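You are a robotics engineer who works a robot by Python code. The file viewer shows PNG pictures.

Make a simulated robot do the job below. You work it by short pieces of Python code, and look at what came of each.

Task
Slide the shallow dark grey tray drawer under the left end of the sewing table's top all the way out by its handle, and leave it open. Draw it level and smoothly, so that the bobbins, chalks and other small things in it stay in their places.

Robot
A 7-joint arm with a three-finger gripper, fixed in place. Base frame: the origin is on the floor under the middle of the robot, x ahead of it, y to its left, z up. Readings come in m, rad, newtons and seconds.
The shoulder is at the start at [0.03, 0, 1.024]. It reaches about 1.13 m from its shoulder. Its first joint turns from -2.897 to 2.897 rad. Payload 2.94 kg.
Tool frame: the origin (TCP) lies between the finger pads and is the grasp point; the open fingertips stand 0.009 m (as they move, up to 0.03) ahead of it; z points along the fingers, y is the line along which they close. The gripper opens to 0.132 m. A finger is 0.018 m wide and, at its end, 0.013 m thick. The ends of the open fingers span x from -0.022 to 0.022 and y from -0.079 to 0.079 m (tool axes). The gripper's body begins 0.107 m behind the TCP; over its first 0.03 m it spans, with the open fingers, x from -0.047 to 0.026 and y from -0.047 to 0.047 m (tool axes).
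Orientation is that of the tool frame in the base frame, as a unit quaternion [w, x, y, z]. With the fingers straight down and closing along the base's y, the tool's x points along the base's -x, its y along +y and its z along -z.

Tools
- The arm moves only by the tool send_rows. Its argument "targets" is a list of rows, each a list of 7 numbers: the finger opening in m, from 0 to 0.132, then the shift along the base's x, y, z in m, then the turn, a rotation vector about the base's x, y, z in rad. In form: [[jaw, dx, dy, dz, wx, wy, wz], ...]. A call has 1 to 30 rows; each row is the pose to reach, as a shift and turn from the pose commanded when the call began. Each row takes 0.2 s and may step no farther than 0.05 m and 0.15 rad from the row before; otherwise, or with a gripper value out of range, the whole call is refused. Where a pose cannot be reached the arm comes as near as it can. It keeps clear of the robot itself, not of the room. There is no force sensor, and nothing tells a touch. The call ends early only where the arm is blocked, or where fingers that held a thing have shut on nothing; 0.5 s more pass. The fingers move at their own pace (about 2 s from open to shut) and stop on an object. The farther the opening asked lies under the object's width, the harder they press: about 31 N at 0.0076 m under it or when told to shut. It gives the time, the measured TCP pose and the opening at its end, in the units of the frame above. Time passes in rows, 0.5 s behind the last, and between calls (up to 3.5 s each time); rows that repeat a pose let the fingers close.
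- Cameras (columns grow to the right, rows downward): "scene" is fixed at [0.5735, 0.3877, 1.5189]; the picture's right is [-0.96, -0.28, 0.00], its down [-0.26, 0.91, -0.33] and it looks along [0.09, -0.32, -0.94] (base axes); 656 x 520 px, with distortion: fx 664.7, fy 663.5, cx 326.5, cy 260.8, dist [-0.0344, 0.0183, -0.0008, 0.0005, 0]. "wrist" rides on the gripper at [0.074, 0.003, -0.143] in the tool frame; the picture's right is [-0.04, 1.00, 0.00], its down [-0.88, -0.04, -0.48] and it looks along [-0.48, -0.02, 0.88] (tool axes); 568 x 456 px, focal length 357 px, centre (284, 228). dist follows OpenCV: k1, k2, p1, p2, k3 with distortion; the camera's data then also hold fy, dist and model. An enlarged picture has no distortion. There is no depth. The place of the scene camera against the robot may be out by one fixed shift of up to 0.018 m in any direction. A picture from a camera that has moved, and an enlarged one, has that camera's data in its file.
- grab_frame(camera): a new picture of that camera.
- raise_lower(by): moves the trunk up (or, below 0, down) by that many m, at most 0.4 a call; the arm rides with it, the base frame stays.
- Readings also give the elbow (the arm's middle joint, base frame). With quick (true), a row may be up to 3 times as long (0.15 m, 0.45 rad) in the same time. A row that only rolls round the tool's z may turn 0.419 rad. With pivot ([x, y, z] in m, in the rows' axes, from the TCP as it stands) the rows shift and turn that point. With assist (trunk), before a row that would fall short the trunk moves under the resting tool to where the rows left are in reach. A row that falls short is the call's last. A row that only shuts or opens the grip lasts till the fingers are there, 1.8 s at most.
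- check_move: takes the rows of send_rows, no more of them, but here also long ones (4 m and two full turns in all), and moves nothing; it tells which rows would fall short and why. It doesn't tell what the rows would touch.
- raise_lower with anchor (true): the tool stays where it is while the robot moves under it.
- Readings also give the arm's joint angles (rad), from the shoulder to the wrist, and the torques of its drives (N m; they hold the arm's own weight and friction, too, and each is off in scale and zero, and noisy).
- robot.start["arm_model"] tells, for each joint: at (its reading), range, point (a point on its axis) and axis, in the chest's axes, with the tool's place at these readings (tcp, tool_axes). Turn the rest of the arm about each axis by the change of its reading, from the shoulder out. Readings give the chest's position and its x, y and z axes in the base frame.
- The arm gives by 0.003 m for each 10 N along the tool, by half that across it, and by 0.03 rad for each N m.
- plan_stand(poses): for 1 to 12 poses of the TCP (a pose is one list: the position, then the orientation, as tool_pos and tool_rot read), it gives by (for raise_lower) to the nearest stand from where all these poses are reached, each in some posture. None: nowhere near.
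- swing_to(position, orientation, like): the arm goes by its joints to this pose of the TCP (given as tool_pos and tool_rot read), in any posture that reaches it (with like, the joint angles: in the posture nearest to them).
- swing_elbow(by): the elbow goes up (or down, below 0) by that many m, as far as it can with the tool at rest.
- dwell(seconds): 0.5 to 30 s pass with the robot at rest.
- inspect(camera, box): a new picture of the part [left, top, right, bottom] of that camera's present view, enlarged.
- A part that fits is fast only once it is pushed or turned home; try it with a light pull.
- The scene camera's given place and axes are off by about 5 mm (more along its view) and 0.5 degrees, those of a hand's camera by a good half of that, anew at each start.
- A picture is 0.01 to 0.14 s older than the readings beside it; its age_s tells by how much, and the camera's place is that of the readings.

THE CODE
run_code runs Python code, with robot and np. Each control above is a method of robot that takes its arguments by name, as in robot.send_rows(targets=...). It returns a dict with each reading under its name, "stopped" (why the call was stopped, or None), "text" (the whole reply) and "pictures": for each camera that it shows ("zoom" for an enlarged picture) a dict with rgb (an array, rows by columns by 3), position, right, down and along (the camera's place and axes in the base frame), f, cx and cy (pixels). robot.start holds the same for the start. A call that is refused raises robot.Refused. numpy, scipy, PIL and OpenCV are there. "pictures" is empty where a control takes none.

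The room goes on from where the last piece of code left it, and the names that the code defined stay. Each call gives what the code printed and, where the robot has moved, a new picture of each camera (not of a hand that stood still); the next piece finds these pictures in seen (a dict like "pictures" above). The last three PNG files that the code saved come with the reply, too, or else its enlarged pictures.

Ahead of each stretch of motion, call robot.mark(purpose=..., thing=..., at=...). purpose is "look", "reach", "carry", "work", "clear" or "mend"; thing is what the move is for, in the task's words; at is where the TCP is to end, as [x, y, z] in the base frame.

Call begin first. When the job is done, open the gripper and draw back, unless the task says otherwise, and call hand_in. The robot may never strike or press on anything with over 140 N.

Request:
begin()

```text
The code runs in /workdir/runs/start0.
t: 0.0
tool_pos: [0.4621, 0.1289, 0.8171]
tool_rot: [-0.001, 0.0, 1.0, -0.002]
grip_width: 0.1321
joint angles: [-0.29, -0.052, 0.756, 1.789, 0.0, 0.648, 0.29]
joint torques: [-0.33, -24.58, -28.97, -13.17, 0.1, -0.03, -0.06]
elbow: [0.1848, 0.0462, 1.3916]
trunk travel left (down, up): [-0.088, 0.452]
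chest position: [0.0043, 0.0012, 1.0234]
chest axes: [[1.0, -0.0002, -0.0034], [0.0002, 1.0, -0.0018], [0.0034, 0.0018, 1.0]]
at 0 s; pictures: scene, wrist
```

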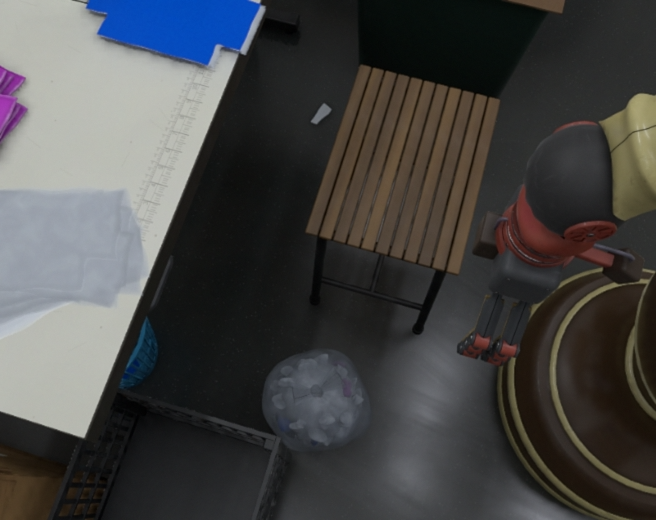

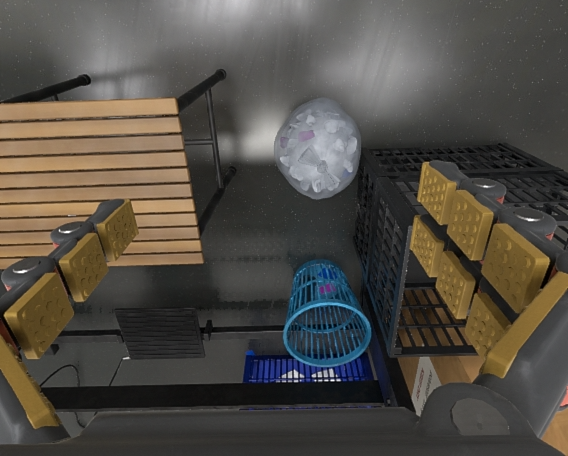

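```python
print(robot.start.keys())
print(robot.start["arm_model"])
for k,v in robot.start["pictures"].items():
    print(k,{a:b for a,b in v.items() if a!='rgb'})
r=robot.inspect(camera="scene", box=[100,220,230,340])
print(r['text'])
r2=robot.inspect(camera="scene", box=[0,150,330,520])
```

```text
dict_keys(['stopped', 'text', 't', 'tool_pos', 'tool_rot', 'grip_width', 'joint angles', 'joint torques', 'elbow', 'trunk travel left (down, up)', 'chest position', 'chest axes', 'pictures', 'arm_model'])
{'at': [-0.2892, -0.05323, 0.75555, 1.78879, 0.0, 0.64787, 0.28938], 'range': [[-2.86234, 2.86234], [-1.46608, 2.05949], [-0.45379, 1.65806], [0.03491, 2.56563], [-2.86234, 2.86234], [-2.00713, 2.00713], [-3.00197, 3.00197]], 'point': [[0.0271, -0.0015, -0.1768], [0.0265, -0.0018, 0.0012], [0.0143, -0.0056, 0.2244], [0.1827, 0.0444, 0.3689], [0.2913, 0.0768, 0.2894], [0.455, 0.1256, 0.0666], [0.4554, 0.1258, -0.0034]], 'axis': [[0.0034, 0.0018, -1.0], [-0.2852, 0.9585, 0.0007], [-0.2852, 0.9585, 0.0007], [-0.2852, 0.9585, 0.0007], [0.5831, 0.1741, -0.7935], [-0.2852, 0.9585, 0.0008], [0.0059, 0.0026, -1.0]], 'slides': [False, False, False, False, False, False, False], 'tcp': [0.4566, 0.1263, -0.2014], 'tool_axes': [[-1.0, 0.0002, -0.0059], [0.0002, 1.0, 0.0026], [0.0059, 0.0026, -1.0]]}
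scene {'position': array([0.5735, 0.3877, 1.5189]), 'right': array([-0.9603, -0.279 ,  0.    ]), 'down': array([-0.2636,  0.9071, -0.3281]), 'along': array([ 0.0915, -0.3151, -0.9446]), 'f': 664.7, 'cx': 326.5, 'cy': 260.8, 'fy': 663.5, 'dist': array([-0.0344,  0.0183, -0.0008,  0.0005,  0.    ]), 'model': 'radial', 'age_s': 0.101}
wrist {'position': array([0.3868, 0.1319, 0.9604]), 'right': array([ 4.45e-02,  9.99e-01, -1.00e-04]), 'down': array([ 0.8789, -0.0391,  0.4753]), 'along': array([ 0.4748, -0.0212, -0.8799]), 'f': 357.4, 'cx': 284.0, 'cy': 228.0, 'age_s': 0.03}
4.31 times; it has an f, cx and cy of its own
at 0 s; pictures: 002_zoom.png, 003_zoom.png
```

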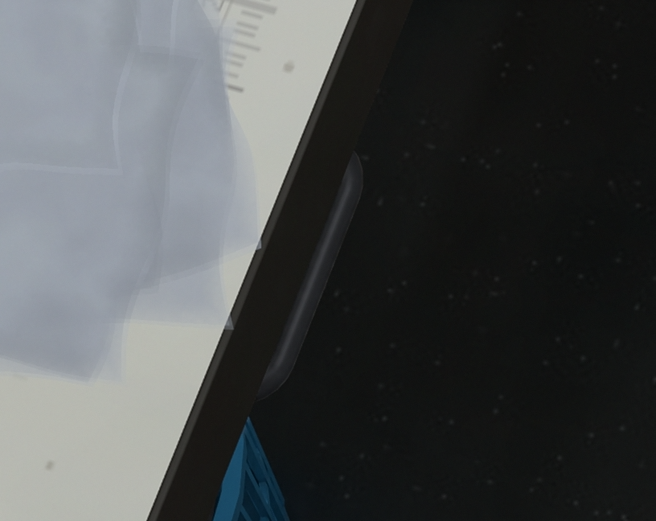

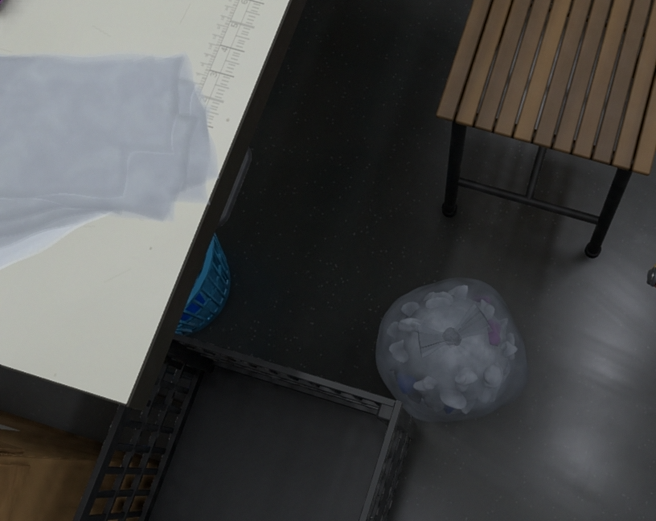

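```python
import cv2
from PIL import Image
def ray(p,u,v):
    if 'dist' in p and p['dist'] is not None:
        K=np.array([[p['f'],0,p['cx']],[0,p.get('fy',p['f']),p['cy']],[0,0,1]])
        x,y=cv2.undistortPoints(np.array([[[u,v]]],float),K,np.array(p['dist']))[0,0]
    else:
        x=(u-p['cx'])/p['f']; y=(v-p['cy'])/p.get('fy',p['f'])
    d=x*np.array(p['right'])+y*np.array(p['down'])+np.array(p['along'])
    return np.array(p['position']),d/np.linalg.norm(d)
def atz(p,u,v,z):
    o,d=ray(p,u,v); return o+d*(z-o[2])/d[2]
def proj(p,X):
    d=np.array(X)-np.array(p['position'])
    x=d@p['right']/(d@p['along']); y=d@p['down']/(d@p['along'])
    if 'dist' in p and p['dist'] is not None:
        k1,k2,p1,p2,k3=p['dist']; r2=x*x+y*y
        s=1+k1*r2+k2*r2*r2+k3*r2**3
        x,y=x*s+2*p1*x*y+p2*(r2+2*x*x), y*s+p1*(r2+2*y*y)+2*p2*x*y
    return np.array([p['cx']+p['f']*x,p['cy']+p.get('fy',p['f'])*y])
S0=robot.start['pictures']['scene']; W0=robot.start['pictures']['wrist']
Z0=r['pictures']['zoom']
print({a:b for a,b in Z0.items() if a!='rgb'})
np.set_printoptions(precision=4,suppress=True)
for z in (0.7,0.75,0.8):
    print(z,'edge',atz(S0,83,438,z),atz(S0,240,55,z),atz(S0,0,412,z))
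for z in (0.6,0.65,0.7):
    print(z,'handle',atz(Z0,355,165,z),atz(Z0,268,390,z))
im=Z0['rgb'].astype(float)/255
Image.fromarray((np.clip(im*3,0,1)**0.8*255).astype(np.uint8)).save('a.png')
im=S0['rgb'].astype(float)/255
Image.fromarray((np.clip(im*1.5,0,1)**0.6*255).astype(np.uint8)).resize((1312,1040),Image.LANCZOS).save('b.png')
im=W0['rgb'].astype(float)/255
Image.fromarray((np.clip(im*1.2,0,1)**0.7*255).astype(np.uint8)).resize((1136,912),Image.LANCZOS).save('c.png')
```

```text
{'position': array([0.5735, 0.3877, 1.5189]), 'right': array([-0.9603, -0.279 ,  0.    ]), 'down': array([-0.2636,  0.9071, -0.3281]), 'along': array([ 0.0915, -0.3151, -0.9446]), 'f': 2865.9, 'cx': 1026.8, 'cy': 176.6, 'age_s': 0.101}
0.7 edge [0.8708 0.4131 0.7   ] [ 0.8641 -0.1574  0.7   ] [0.9806 0.4136 0.7   ]
0.75 edge [0.8526 0.4115 0.75  ] [ 0.8463 -0.1242  0.75  ] [0.9558 0.412  0.75  ]
0.8 edge [0.8345 0.41   0.8   ] [ 0.8286 -0.0909  0.8   ] [0.9309 0.4104 0.8   ]
0.6 handle [0.883  0.1409 0.6   ] [0.8828 0.223  0.6   ]
0.65 handle [0.8661 0.1543 0.65  ] [0.8659 0.232  0.65  ]
0.7 handle [0.8493 0.1677 0.7   ] [0.8491 0.2409 0.7   ]
at 0 s; pictures: a.png, b.png, c.png
```

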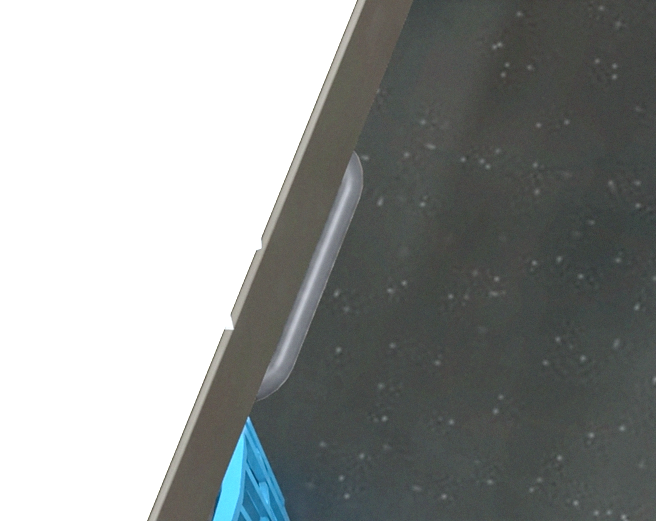

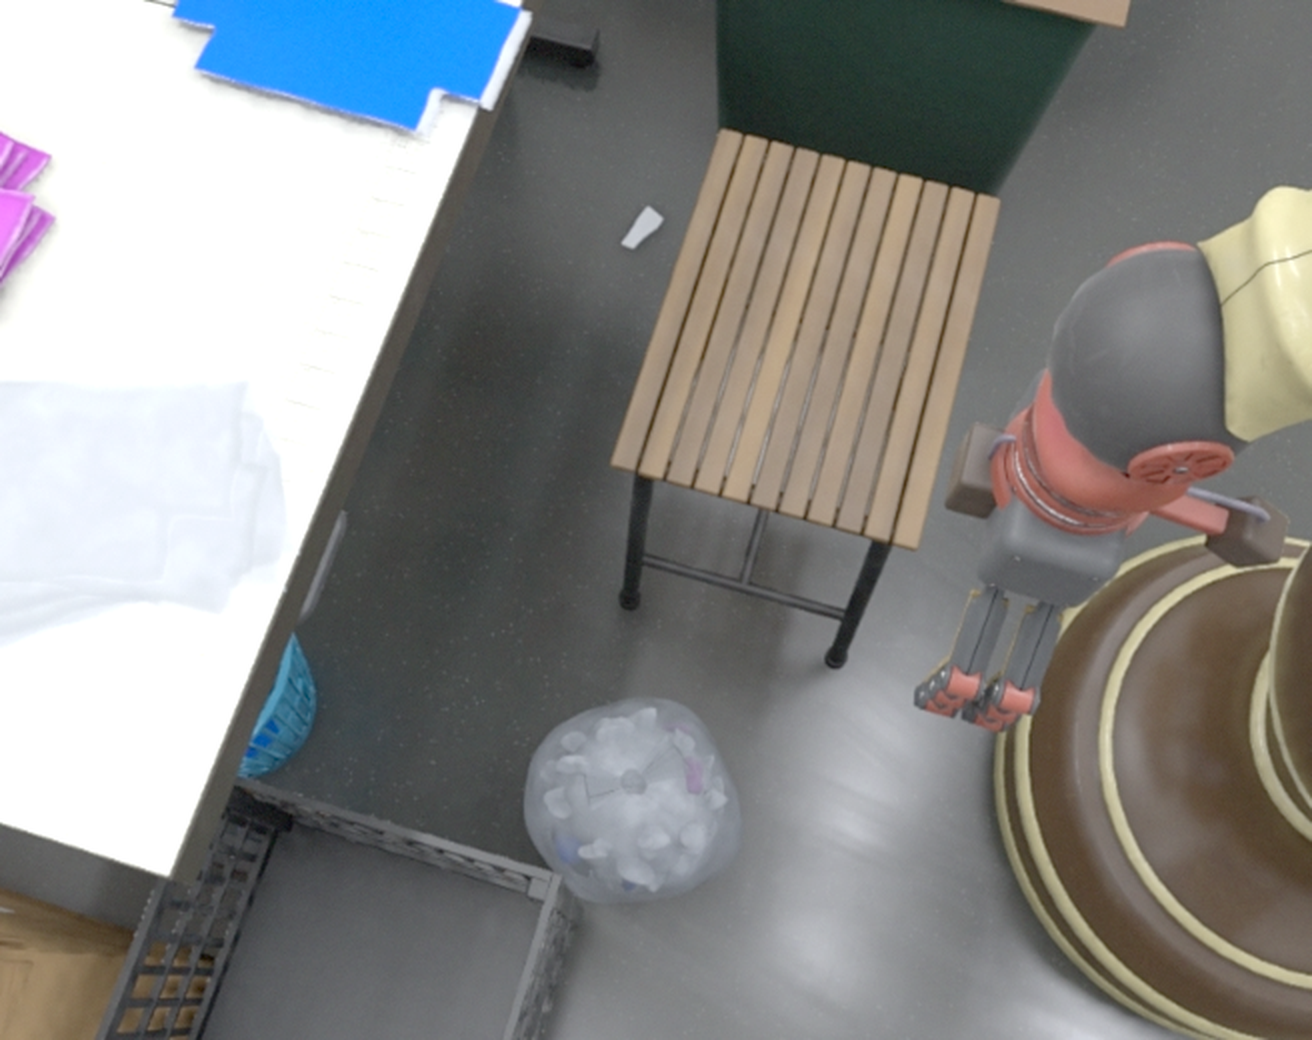

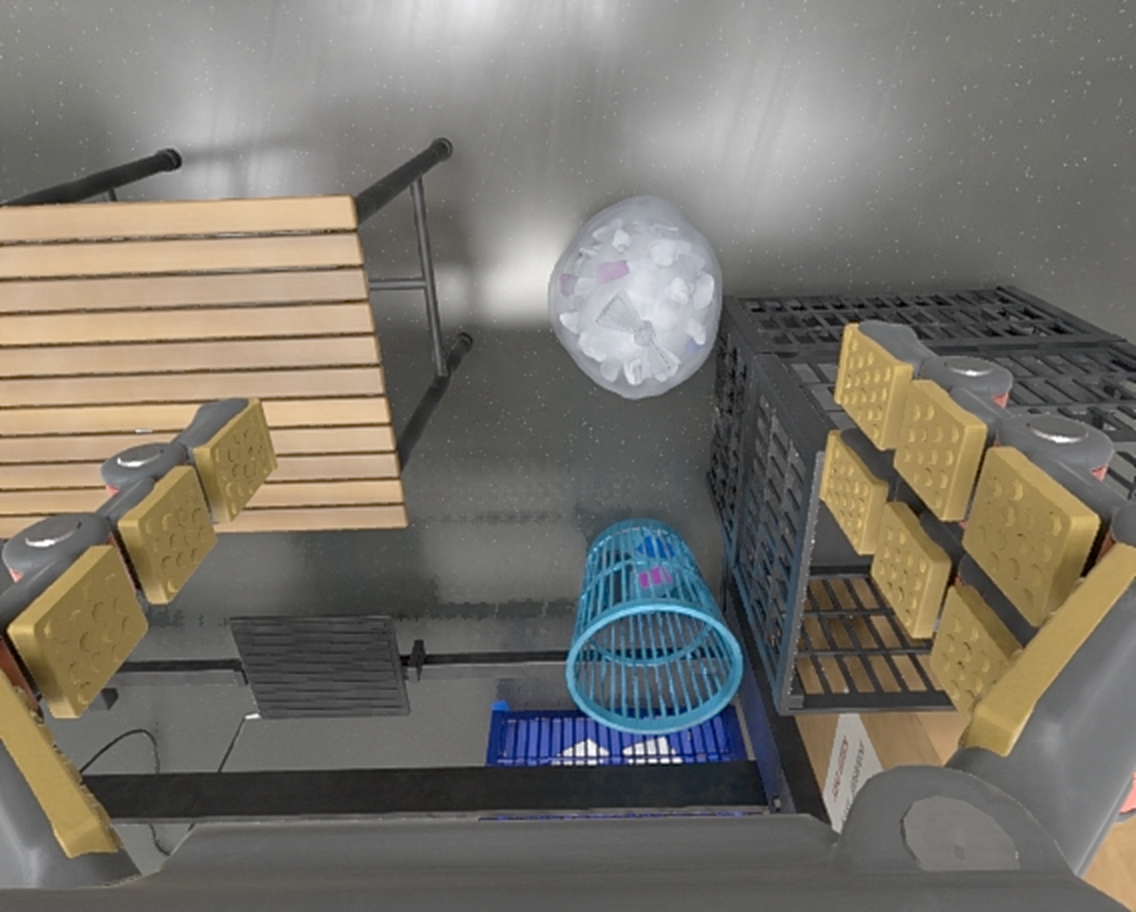

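```python
from scipy.spatial.transform import Rotation as R
def tri(obs):
    A=np.zeros((3,3));b=np.zeros(3);rs=[]
    for p,u,v in obs:
        o,d=ray(p,u,v);M=np.eye(3)-np.outer(d,d);A+=M;b+=M@o;rs.append((o,M))
    X=np.linalg.solve(A,b)
    return X,[round(float(np.linalg.norm(M@(X-o))),4) for o,M in rs]
print('stool',tri([(S0,306,232),(W0,203,263)]),tri([(S0,459,274),(W0,177,98)]))
print('stool feet',tri([(S0,315,300),(W0,232,171)]),tri([(S0,418,329),(W0,221,74)]))
print('crate',tri([(S0,279,438),(W0,411,228)]))
print('bag',tri([(S0,316,391),(W0,322,166)]))
def quat(Rm):
    q=R.from_matrix(Rm).as_quat(); return [q[3],q[0],q[1],q[2]]
def rot(q): return R.from_quat([q[1],q[2],q[3],q[0]])
def toolR(sign,pitch=0,yaw=0):
    # z along +x; tool y = sign*Z
    z=np.array([1,0,0.]);y=np.array([0,0,sign*1.]);x=np.cross(y,z)
    return (R.from_rotvec([0,0,yaw])*R.from_rotvec([0,pitch,0])).as_matrix()@np.c_[x,y,z]
for sign in (1,-1):
    for pitch in (0,0.2,0.35):
        Rm=toolR(sign,pitch)
        poses=[[x,0.19,0.66]+quat(Rm) for x in (0.87,0.75,0.65,0.55,0.5)]
        try:
            print(sign,pitch,Rm[:,0],robot.plan_stand(poses=poses)['text'])
        except Exception as e: print(e)
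```

```text
stool (array([ 0.7281, -0.019 ,  0.4409]), [0.0056, 0.0056]) (array([ 0.4552, -0.0149,  0.4431]), [0.0036, 0.0036])
stool feet (array([ 0.724 , -0.0291, -0.0282]), [0.0051, 0.0051]) (array([ 0.4667, -0.0326, -0.0488]), [0.0039, 0.0039])
crate (array([0.6699, 0.3302, 0.4465]), [0.0047, 0.0047])
bag (array([0.6487, 0.2092, 0.182 ]), [0.004, 0.004])
1 0 [0. 1. 0.] by: 0.0
1 0.2 [0. 1. 0.] by: 0.0
1 0.35 [0. 1. 0.] by: 0.0
-1 0 [ 0. -1.  0.] by: 0.0
-1 0.2 [ 0. -1.  0.] by: 0.0
-1 0.35 [ 0. -1.  0.] by: 0.0
at 0 s; pictures: scene, wrist
```

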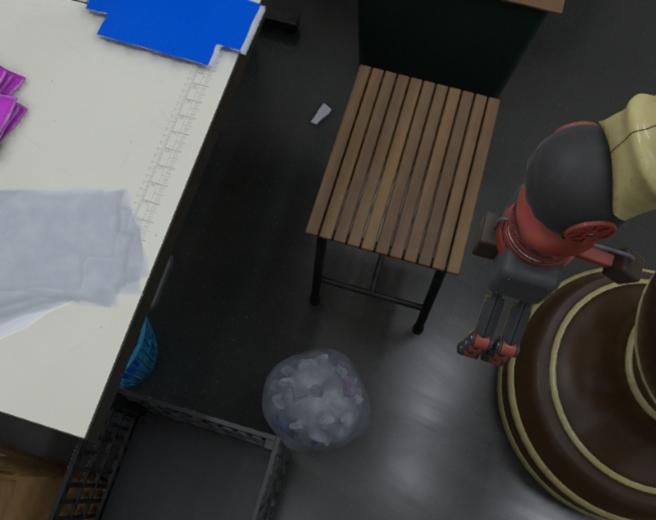

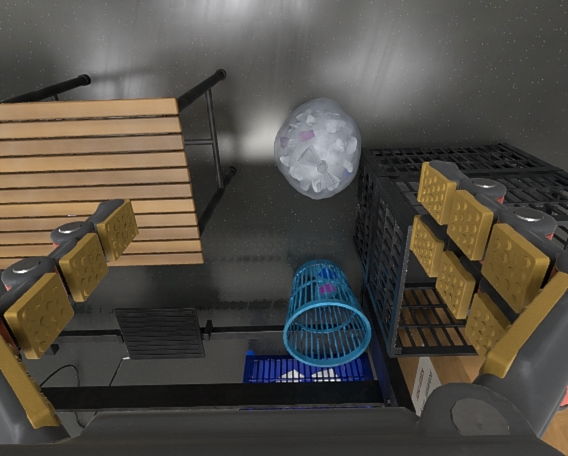

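```python
from scipy.optimize import least_squares
AM=robot.start['arm_model']
CP=np.array(robot.start['chest position']); CA=np.array(robot.start['chest axes']).T
def fk(q,full=False,CP=CP,CA=CA):
    Rm=np.eye(3);t=np.zeros(3);pts=[]
    for i in range(7):
        p=np.array(AM['point'][i]);a=np.array(AM['axis'][i]);a=a/np.linalg.norm(a)
        pts.append(CP+CA@(Rm@p+t))
        Ri=R.from_rotvec(a*(q[i]-AM['at'][i])).as_matrix()
        t=t+Rm@(p-Ri@p);Rm=Rm@Ri
    P=CP+CA@(Rm@np.array(AM['tcp'])+t);RR=CA@Rm@np.array(AM['tool_axes']).T
    return (P,RR,np.array(pts)) if full else (P,RR)
q0=np.array(robot.start['joint angles'])
print(fk(q0,True))
lo,hi=np.array(AM['range']).T
def ik(P,Rm,qs,w=0.002):
    def f(q):
        p,r_=fk(q)
        return np.r_[p-P,0.3*R.from_matrix(r_@Rm.T).as_rotvec(),w*(q-qs)]
    s=least_squares(f,np.clip(qs,lo+1e-3,hi-1e-3),bounds=(lo,hi))
    return s.x,np.linalg.norm(s.fun[:6])
for sign in (1,-1):
    q=q0.copy();q[5]=-1
    for x in (0.72,0.87,0.75,0.65,0.55,0.5,0.45):
        q,e=ik(np.array([x,0.19,0.66]),toolR(sign),q)
        print(sign,x,q,round(e,4),fk(q,True)[2][3])
Rc=rot(robot.start['tool_rot']);Pc=np.array(robot.start['tool_pos'])
for sign in (1,-1):
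    w=(R.from_matrix(toolR(sign))*Rc.inv()).as_rotvec()
    rows=[[0.05,*(np.array([x,0.19,0.66])-Pc),*w] for x in (0.72,0.87,0.55,0.45)]
    print(robot.check_move(targets=rows)['text'])
```

```text
(array([0.4596, 0.1272, 0.8194]), array([[-1.    ,  0.0002,  0.0006],
       [ 0.0002,  1.    ,  0.0002],
       [-0.0006,  0.0002, -1.    ]]), array([[ 0.0308, -0.0006,  0.8465],
       [ 0.0308, -0.0006,  1.0245],
       [ 0.0196, -0.0039,  1.2478],
       [ 0.1887,  0.0465,  1.3913],
       [ 0.2969,  0.0788,  1.3112],
       [ 0.4594,  0.1272,  1.0874],
       [ 0.4594,  0.1272,  1.0174]]))
1 0.72 [-0.4253  0.8784  0.971   1.1819  0.4273 -1.4702  1.525 ] 0.0 [0.373  0.1543 1.0658]
1 0.87 [-0.3224  1.1081  0.7316  0.9057  0.3472 -1.196   1.4391] 0.0 [0.4146 0.1275 1.0248]
1 0.75 [-0.4     0.922   0.9137  1.1458  0.4044 -1.4234  1.508 ] 0.0 [0.3837 0.1485 1.0609]
1 0.65 [-0.4976  0.8203  1.039   1.3015  0.4974 -1.5876  1.5799] 0.0 [0.3525 0.174  1.0735]
1 0.55 [-0.6494  0.758   1.1515  1.4178  0.6575 -1.7183  1.6838] 0.0 [0.3102 0.2115 1.0734]
1 0.5 [-0.7587  0.7394  1.2042  1.4592  0.7756 -1.7594  1.7526] 0.0 [0.2803 0.2358 1.0695]
1 0.45 [-0.9004  0.7273  1.2539  1.4885  0.9266 -1.7724  1.8314] 0.0 [0.2403 0.2635 1.0642]
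-1 0.72 [-0.4251  0.9586  0.8051  1.3138  0.4256 -1.5123 -1.5972] 0.0 [0.3902 0.162  1.0693]
-1 0.87 [-0.3223  1.1638  0.5892  1.028   0.3425 -1.2295 -1.6896] 0.0 [0.427  0.1316 1.0316]
-1 0.75 [-0.3999  0.9952  0.7568  1.2716  0.4022 -1.4621 -1.6169] 0.0 [0.3993 0.155  1.065 ]
-1 0.65 [-0.4974  0.9067  0.8759  1.4262  0.4981 -1.6298 -1.5387] 0.0 [0.37   0.1835 1.0746]
-1 0.55 [-0.6492  0.8563  0.9867  1.5384  0.663  -1.7611 -1.4241] 0.0 [0.328  0.2249 1.0708]
-1 0.5 [-0.7585  0.8431  1.0397  1.5773  0.784  -1.8001 -1.3479] 0.0 [0.2972 0.2518 1.065 ]
-1 0.45 [-0.9002  0.8355  1.0902  1.6038  0.9372 -1.8081 -1.2611] 0.0 [0.2552 0.2822 1.0578]
would fall short: row 1, 2, 3, 4 (row 1: joint 3, 5 at its end (1 is at the shoulder); short by 0.117 m and 0.803 rad; another posture of the arm reaches the last pose; with assist the robot looks for a place from which the rows are in reach)
every row is in reach
at 0 s; pictures: scene, wrist
```

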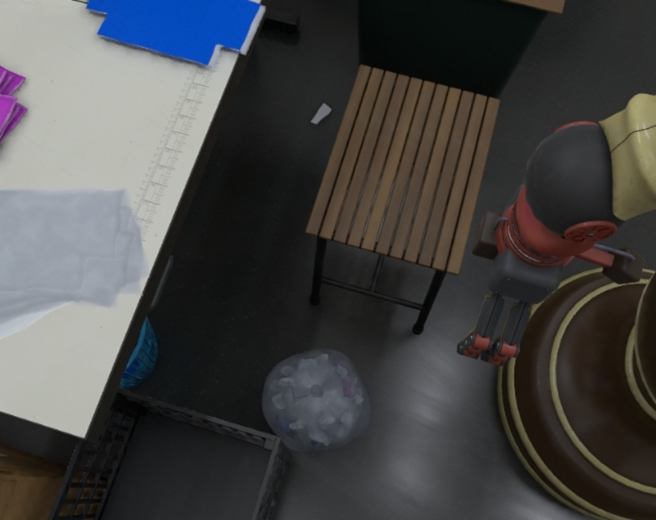

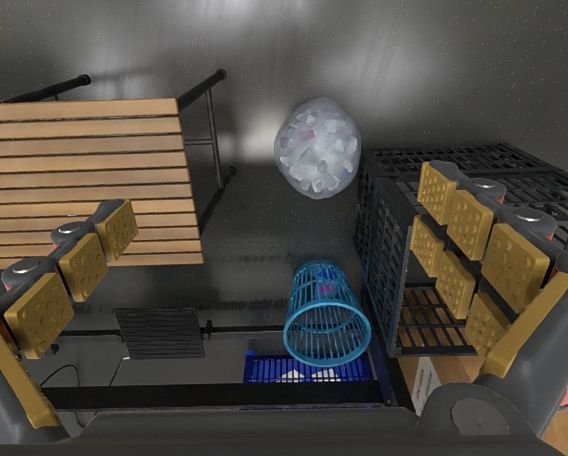

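```python
qs=q0.copy();qs[5]=-1
Ppre=np.array([0.73,0.195,0.67])
q1,e=ik(Ppre,toolR(1),qs)
print(q1,e)
for s in np.linspace(0,1,11):
    P,RR,pts=fk(q0+(q1-q0)*s,True);print(round(s,1),P,RR[:,2],pts[5])
```

```text
[-0.4262  0.8662  0.956   1.1838  0.4294 -1.4472  1.5144] 3.159874139282539e-05
0.0 [0.4596 0.1272 0.8194] [ 0.0006  0.0002 -1.    ] [0.4594 0.1272 1.0874]
0.1 [0.5153 0.1562 0.7883] [ 0.1458  0.0648 -0.9872] [0.4762 0.1388 1.0529]
0.2 [0.5677 0.181  0.7612] [ 0.2909  0.116  -0.9497] [0.4898 0.1499 1.0158]
0.3 [0.6157 0.2008 0.7381] [ 0.4321  0.151  -0.8891] [0.4998 0.1603 0.9764]
0.4 [0.6579 0.215  0.7188] [ 0.5658  0.1686 -0.8072] [0.5062 0.1698 0.9351]
0.5 [0.6931 0.2233 0.7031] [ 0.6878  0.1688 -0.706 ] [0.5088 0.1781 0.8923]
0.6 [0.7203 0.226  0.6908] [ 0.7943  0.153  -0.588 ] [0.5074 0.185  0.8484]
0.7 [0.7383 0.2236 0.6817] [ 0.8815  0.124  -0.4556] [0.502  0.1904 0.8038]
0.8 [0.7463 0.2169 0.6754] [ 0.9464  0.0857 -0.3115] [0.4926 0.1939 0.7589]
0.9 [0.7436 0.2069 0.6717] [ 0.9865  0.0427 -0.1586] [0.4793 0.1955 0.7142]
1.0 [0.73  0.195 0.67 ] [ 1.      0.     -0.0001] [0.462  0.195  0.6701]
at 0 s; pictures: none, as the robot has not moved
```

```python
robot.mark(purpose="reach",thing="handle of the dark grey tray drawer",at=Ppre.tolist())
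m1=robot.swing_to(position=Ppre.tolist(),orientation=quat(toolR(1)),like=q1.tolist())
print(m1['text'])
```

```text
t: 4.4
tool_pos: [0.7295, 0.1953, 0.67]
tool_rot: [0.499, 0.499, 0.501, 0.5]
grip_width: 0.1321
joint angles: [-0.422, 0.836, 0.991, 1.176, 0.422, -1.449, 1.518]
joint torques: [-0.55, -39.09, -25.65, -8.43, -0.17, -1.71, -0.03]
elbow: [0.3698, 0.1509, 1.076]
trunk travel left (down, up): [-0.088, 0.452]
chest position: [0.0051, 0.0035, 1.0247]
chest axes: [[1.0, 0.0, -0.005], [0.0, 1.0, -0.0027], [0.005, 0.0027, 1.0]]
at 4 s; pictures: scene, wrist
```

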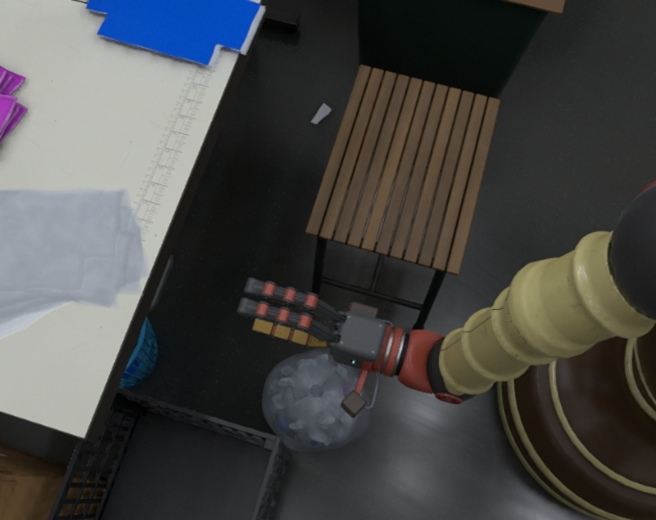

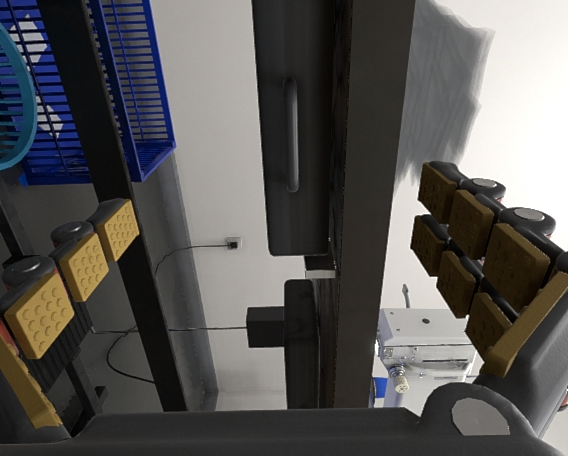

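```python
W1=seen['wrist'];S1=seen['scene']
def bright(p,name,g=2.0,gam=0.7):
    im=p['rgb'].astype(float)/255
    I=Image.fromarray((np.clip(im*g,0,1)**gam*255).astype(np.uint8))
    I.resize((I.width*2,I.height*2),Image.LANCZOS).save(name)
ZW1=robot.inspect(camera="wrist",box=[215,60,395,205])['pictures']['zoom']
ZS1=robot.inspect(camera="scene",box=[140,230,300,358])['pictures']['zoom']
bright(ZW1,'a.png');bright(ZS1,'b.png');bright(W1,'c.png',1.5)
for p in (ZW1,ZS1):print({a:b for a,b in p.items() if a!='rgb'},p['rgb'].shape)
```

```text
{'position': array([0.5852, 0.2682, 0.6724]), 'right': array([ 0.0027, -0.0424,  0.9991]), 'down': array([-0.4731, -0.8803, -0.0361]), 'along': array([ 0.881 , -0.4725, -0.0224]), 'f': 1123.9, 'cx': 218.0, 'cy': 528.3, 'age_s': 0.055} (456, 568, 3)
{'position': array([0.5735, 0.3877, 1.5189]), 'right': array([-0.9603, -0.279 ,  0.    ]), 'down': array([-0.2636,  0.9071, -0.3281]), 'along': array([ 0.0915, -0.3151, -0.9446]), 'f': 2690.3, 'cx': 760.6, 'cy': 124.9, 'age_s': 0.093} (521, 656, 3)
at 4 s; pictures: a.png, b.png, c.png
```

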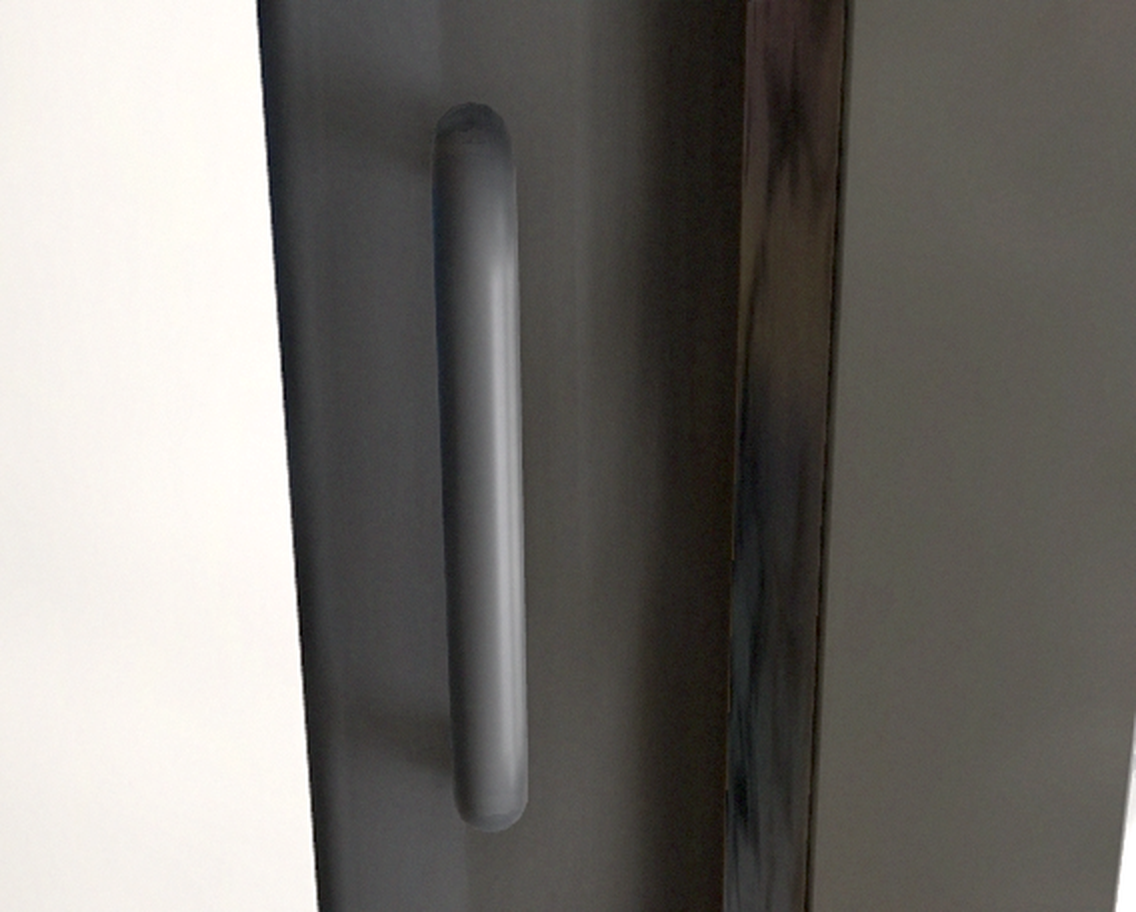

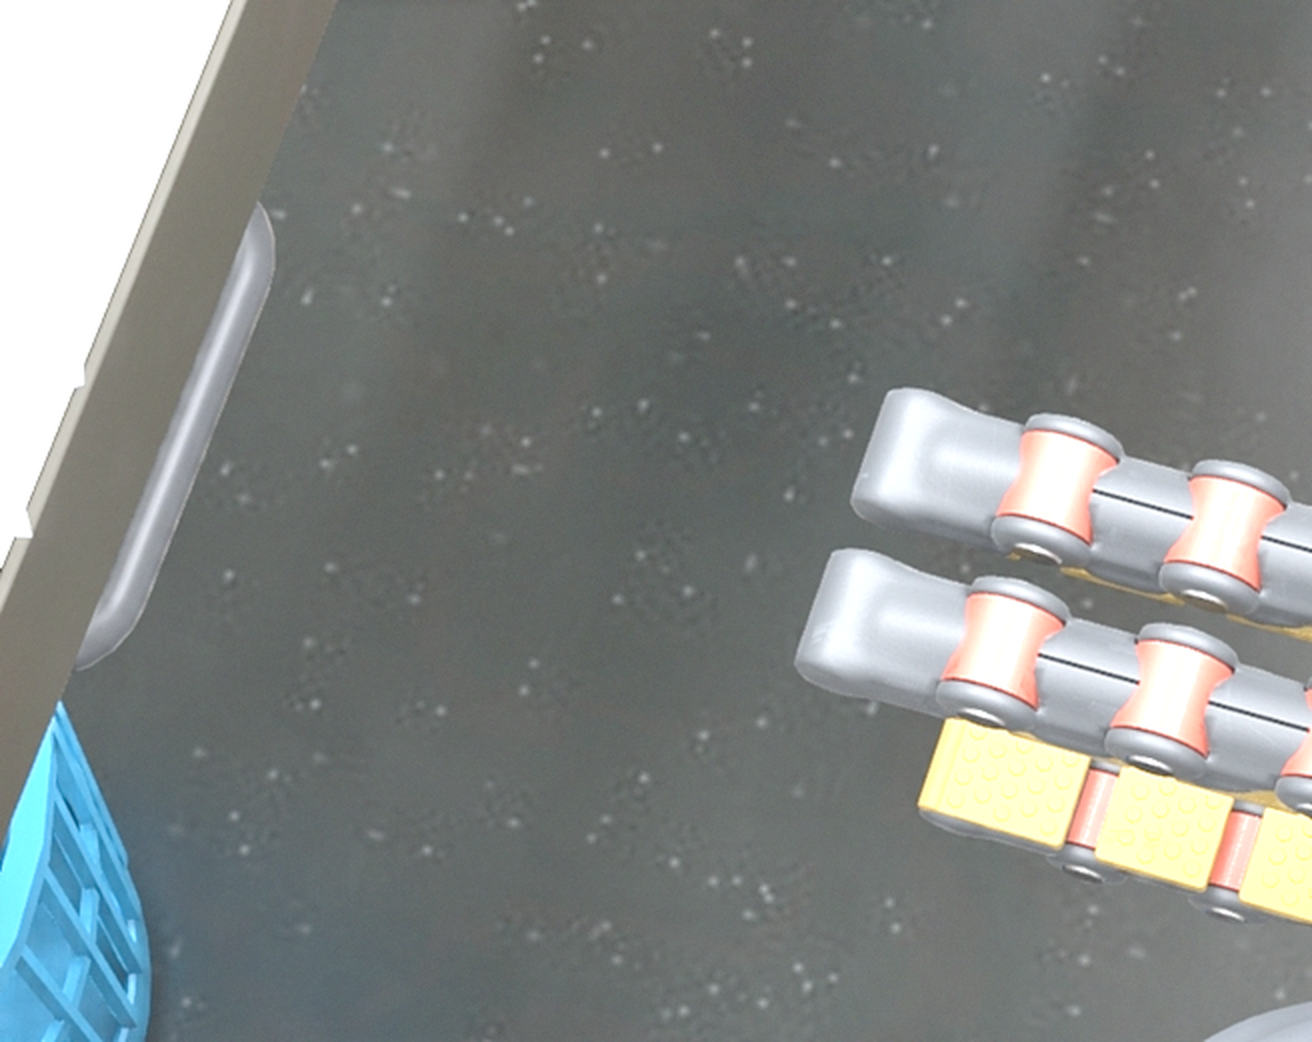

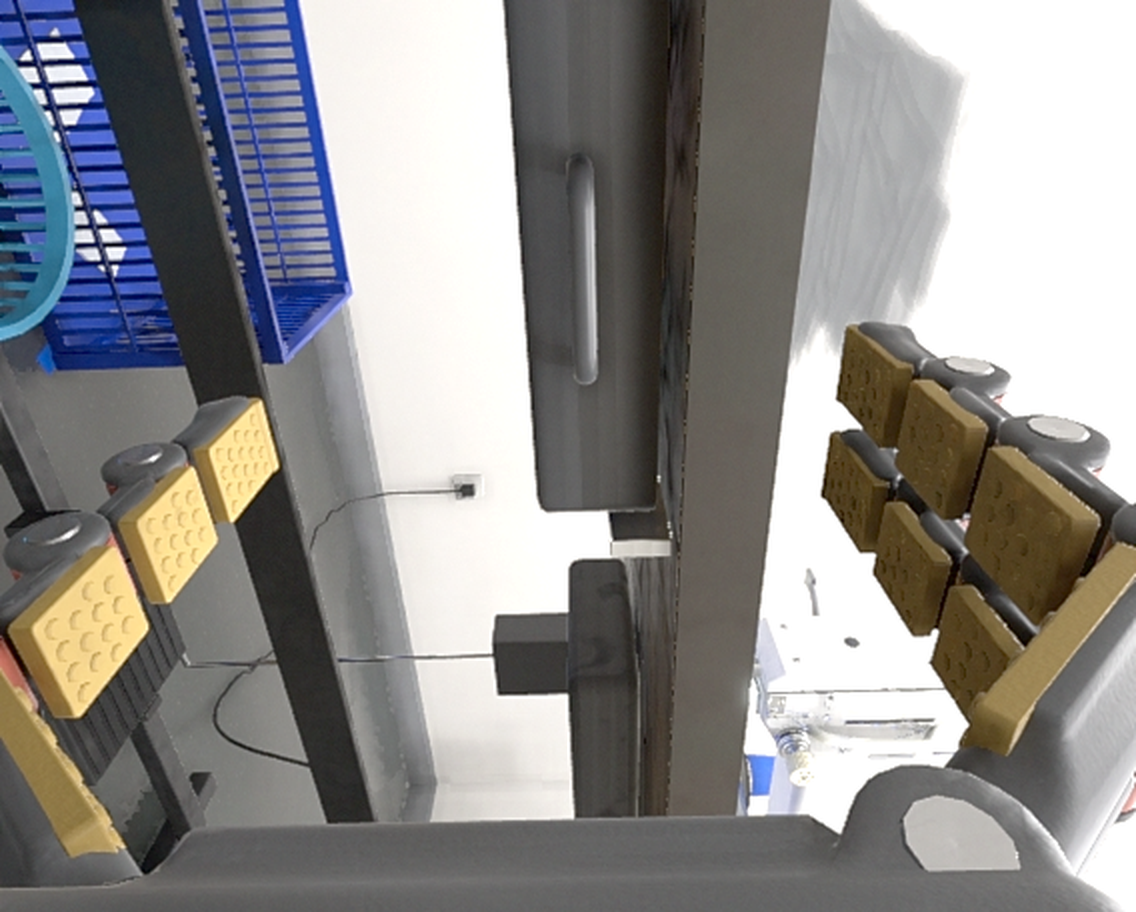

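```python
def atx(p,u,v,x):
    o,d=ray(p,u,v); return o+d*(x-o[0])/d[0]
print('lower pad corner',atz(ZS1,918/2,803/2,0.604),atz(ZS1,1062/2,848/2,0.604))
for z in (0.736,0.745):
  print('upper tips',z,[atz(ZS1,u/2,v/2,z) for u,v in ((888,392),(850,500),(833,552),(794,665))])
for x in (0.85,0.86,0.87,0.88,0.89):
    print(x,'bar',atx(ZW1,476/2,250/2,x),atx(ZW1,490/2,780/2,x),'ends',atx(ZW1,472/2,102/2,x),atx(ZW1,491/2,832/2,x),'dia',atx(ZW1,523/2,480/2,x)[2]-atx(ZW1,441/2,480/2,x)[2])
for z in (0.675,):
    print('scene bar',[atz(ZS1,u/2,v/2,z) for u,v in ((245,275),(125,595),(258,202),(76,669))])
for x in (0.84,0.85,0.86):
    print(x,'table edge top',atx(W1,414,5,x),atx(W1,377,330,x),'bottom',atx(W1,353,5,x),atx(W1,335,400,x))
for x in (0.88,0.89,0.90):
    print(x,'drawer bottom',atx(W1,252,5,x),atx(W1,269,245,x),'top',atx(W1,336,5,x),atx(W1,328,245,x),'end',atx(W1,300,255,x))
```

```text
lower pad corner [0.7344 0.2095 0.604 ] [0.7079 0.2101 0.604 ]
upper tips 0.736 [array([0.7357, 0.1756, 0.736 ]), array([0.7358, 0.1935, 0.736 ]), array([0.7357, 0.202 , 0.736 ]), array([0.7357, 0.2203, 0.736 ])]
upper tips 0.745 [array([0.7339, 0.178 , 0.745 ]), array([0.734 , 0.1957, 0.745 ]), array([0.7338, 0.2041, 0.745 ]), array([0.7338, 0.2222, 0.745 ])]
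0.85 bar [0.85   0.2285 0.6745] [0.85   0.1652 0.6741] ends [0.85   0.2439 0.6746] [0.85   0.1582 0.674 ] dia 0.009627811722996316
0.86 bar [0.86   0.227  0.6746] [0.86   0.1614 0.6742] ends [0.86   0.243  0.6747] [0.86   0.1541 0.6741] dia 0.009991399779000765
0.87 bar [0.87   0.2255 0.6747] [0.87   0.1575 0.6742] ends [0.87   0.2421 0.6748] [0.87   0.1499 0.6741] dia 0.010354987835005103
0.88 bar [0.88   0.2241 0.6747] [0.88   0.1536 0.6743] ends [0.88   0.2411 0.6748] [0.88   0.1458 0.6742] dia 0.010718575891009552
0.89 bar [0.89   0.2226 0.6748] [0.89   0.1497 0.6744] ends [0.89   0.2402 0.6749] [0.89   0.1416 0.6743] dia 0.01108216394701389
scene bar [array([0.8572, 0.1695, 0.675 ]), array([0.8565, 0.2265, 0.675 ]), array([0.8596, 0.1568, 0.675 ]), array([0.8596, 0.2403, 0.675 ])]
0.84 table edge top [0.84   0.2815 0.7511] [0.84   0.0175 0.75  ] bottom [0.84   0.283  0.7142] [ 0.84   -0.0835  0.7125]
0.85 table edge top [0.85   0.282  0.7542] [0.85   0.0076 0.753 ] bottom [0.85   0.2836 0.7158] [ 0.85   -0.0973  0.714 ]
0.86 table edge top [0.86   0.2825 0.7573] [ 0.86   -0.0022  0.756 ] bottom [0.86   0.2842 0.7175] [ 0.86   -0.1111  0.7156]
0.88 drawer bottom [0.88   0.2884 0.65  ] [0.88   0.0922 0.6497] top [0.88   0.2859 0.7089] [0.88   0.0898 0.7063] end [0.88   0.0796 0.6792]
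0.89 drawer bottom [0.89   0.2891 0.6492] [0.89   0.0862 0.6489] top [0.89   0.2865 0.7101] [0.89   0.0838 0.7075] end [0.89   0.0732 0.6795]
0.9 drawer bottom [0.9    0.2898 0.6485] [0.9    0.0802 0.6482] top [0.9    0.2871 0.7113] [0.9    0.0777 0.7086] end [0.9    0.0668 0.6797]
at 4 s; pictures: none, as the robot has not moved
```

```python
Pcmd=Ppre.copy()
def smooth(n):
    s=np.arange(1,n+1)/n; return 3*s**2-2*s**3
P2=np.array([0.80,0.196,0.6742])
robot.mark(purpose="reach",thing="handle of the dark grey tray drawer",at=P2.tolist())
n=8
rows=[[float(0.132+(0.03-0.132)*min(1,(i+1)/(n-1))),*((P2-Pcmd)*s).tolist(),0,0,0] for i,s in enumerate(smooth(n))]
m2=robot.send_rows(targets=rows);Pcmd=P2.copy()
print(m2['text'])
```

```text
t: 6.4
tool_pos: [0.8011, 0.1957, 0.6739]
tool_rot: [0.498, 0.502, 0.5, 0.499]
grip_width: 0.0291
joint angles: [-0.37, 0.916, 0.897, 1.058, 0.384, -1.323, 1.475]
joint torques: [-0.66, -44.61, -28.33, -10.3, -0.3, -1.76, -0.01]
elbow: [0.3897, 0.1385, 1.0681]
joints allow a turn about the tool's z of: [1.571, -4.363]
trunk travel left (down, up): [-0.088, 0.452]
chest position: [0.0064, 0.0025, 1.0234]
chest axes: [[1.0, 0.0, -0.0056], [0.0, 1.0, -0.0027], [0.0056, 0.0027, 1.0]]
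at 6 s; pictures: scene, wrist
```

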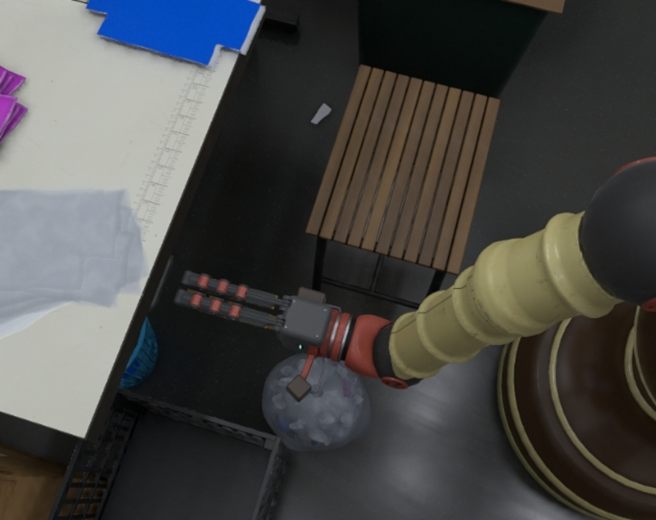

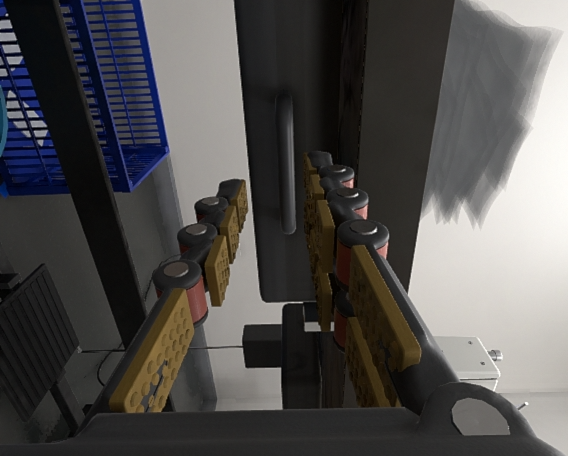

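```python
W2=seen['wrist'];S2=seen['scene']
ZW2=robot.inspect(camera="wrist",box=[185,80,395,248])['pictures']['zoom']
ZS2=robot.inspect(camera="scene",box=[135,240,245,327])['pictures']['zoom']
bright(ZW2,'a.png',2.5);bright(ZS2,'b.png');bright(W2,'c.png',1.8)
```

```text
at 6 s; pictures: a.png, b.png, c.png
```

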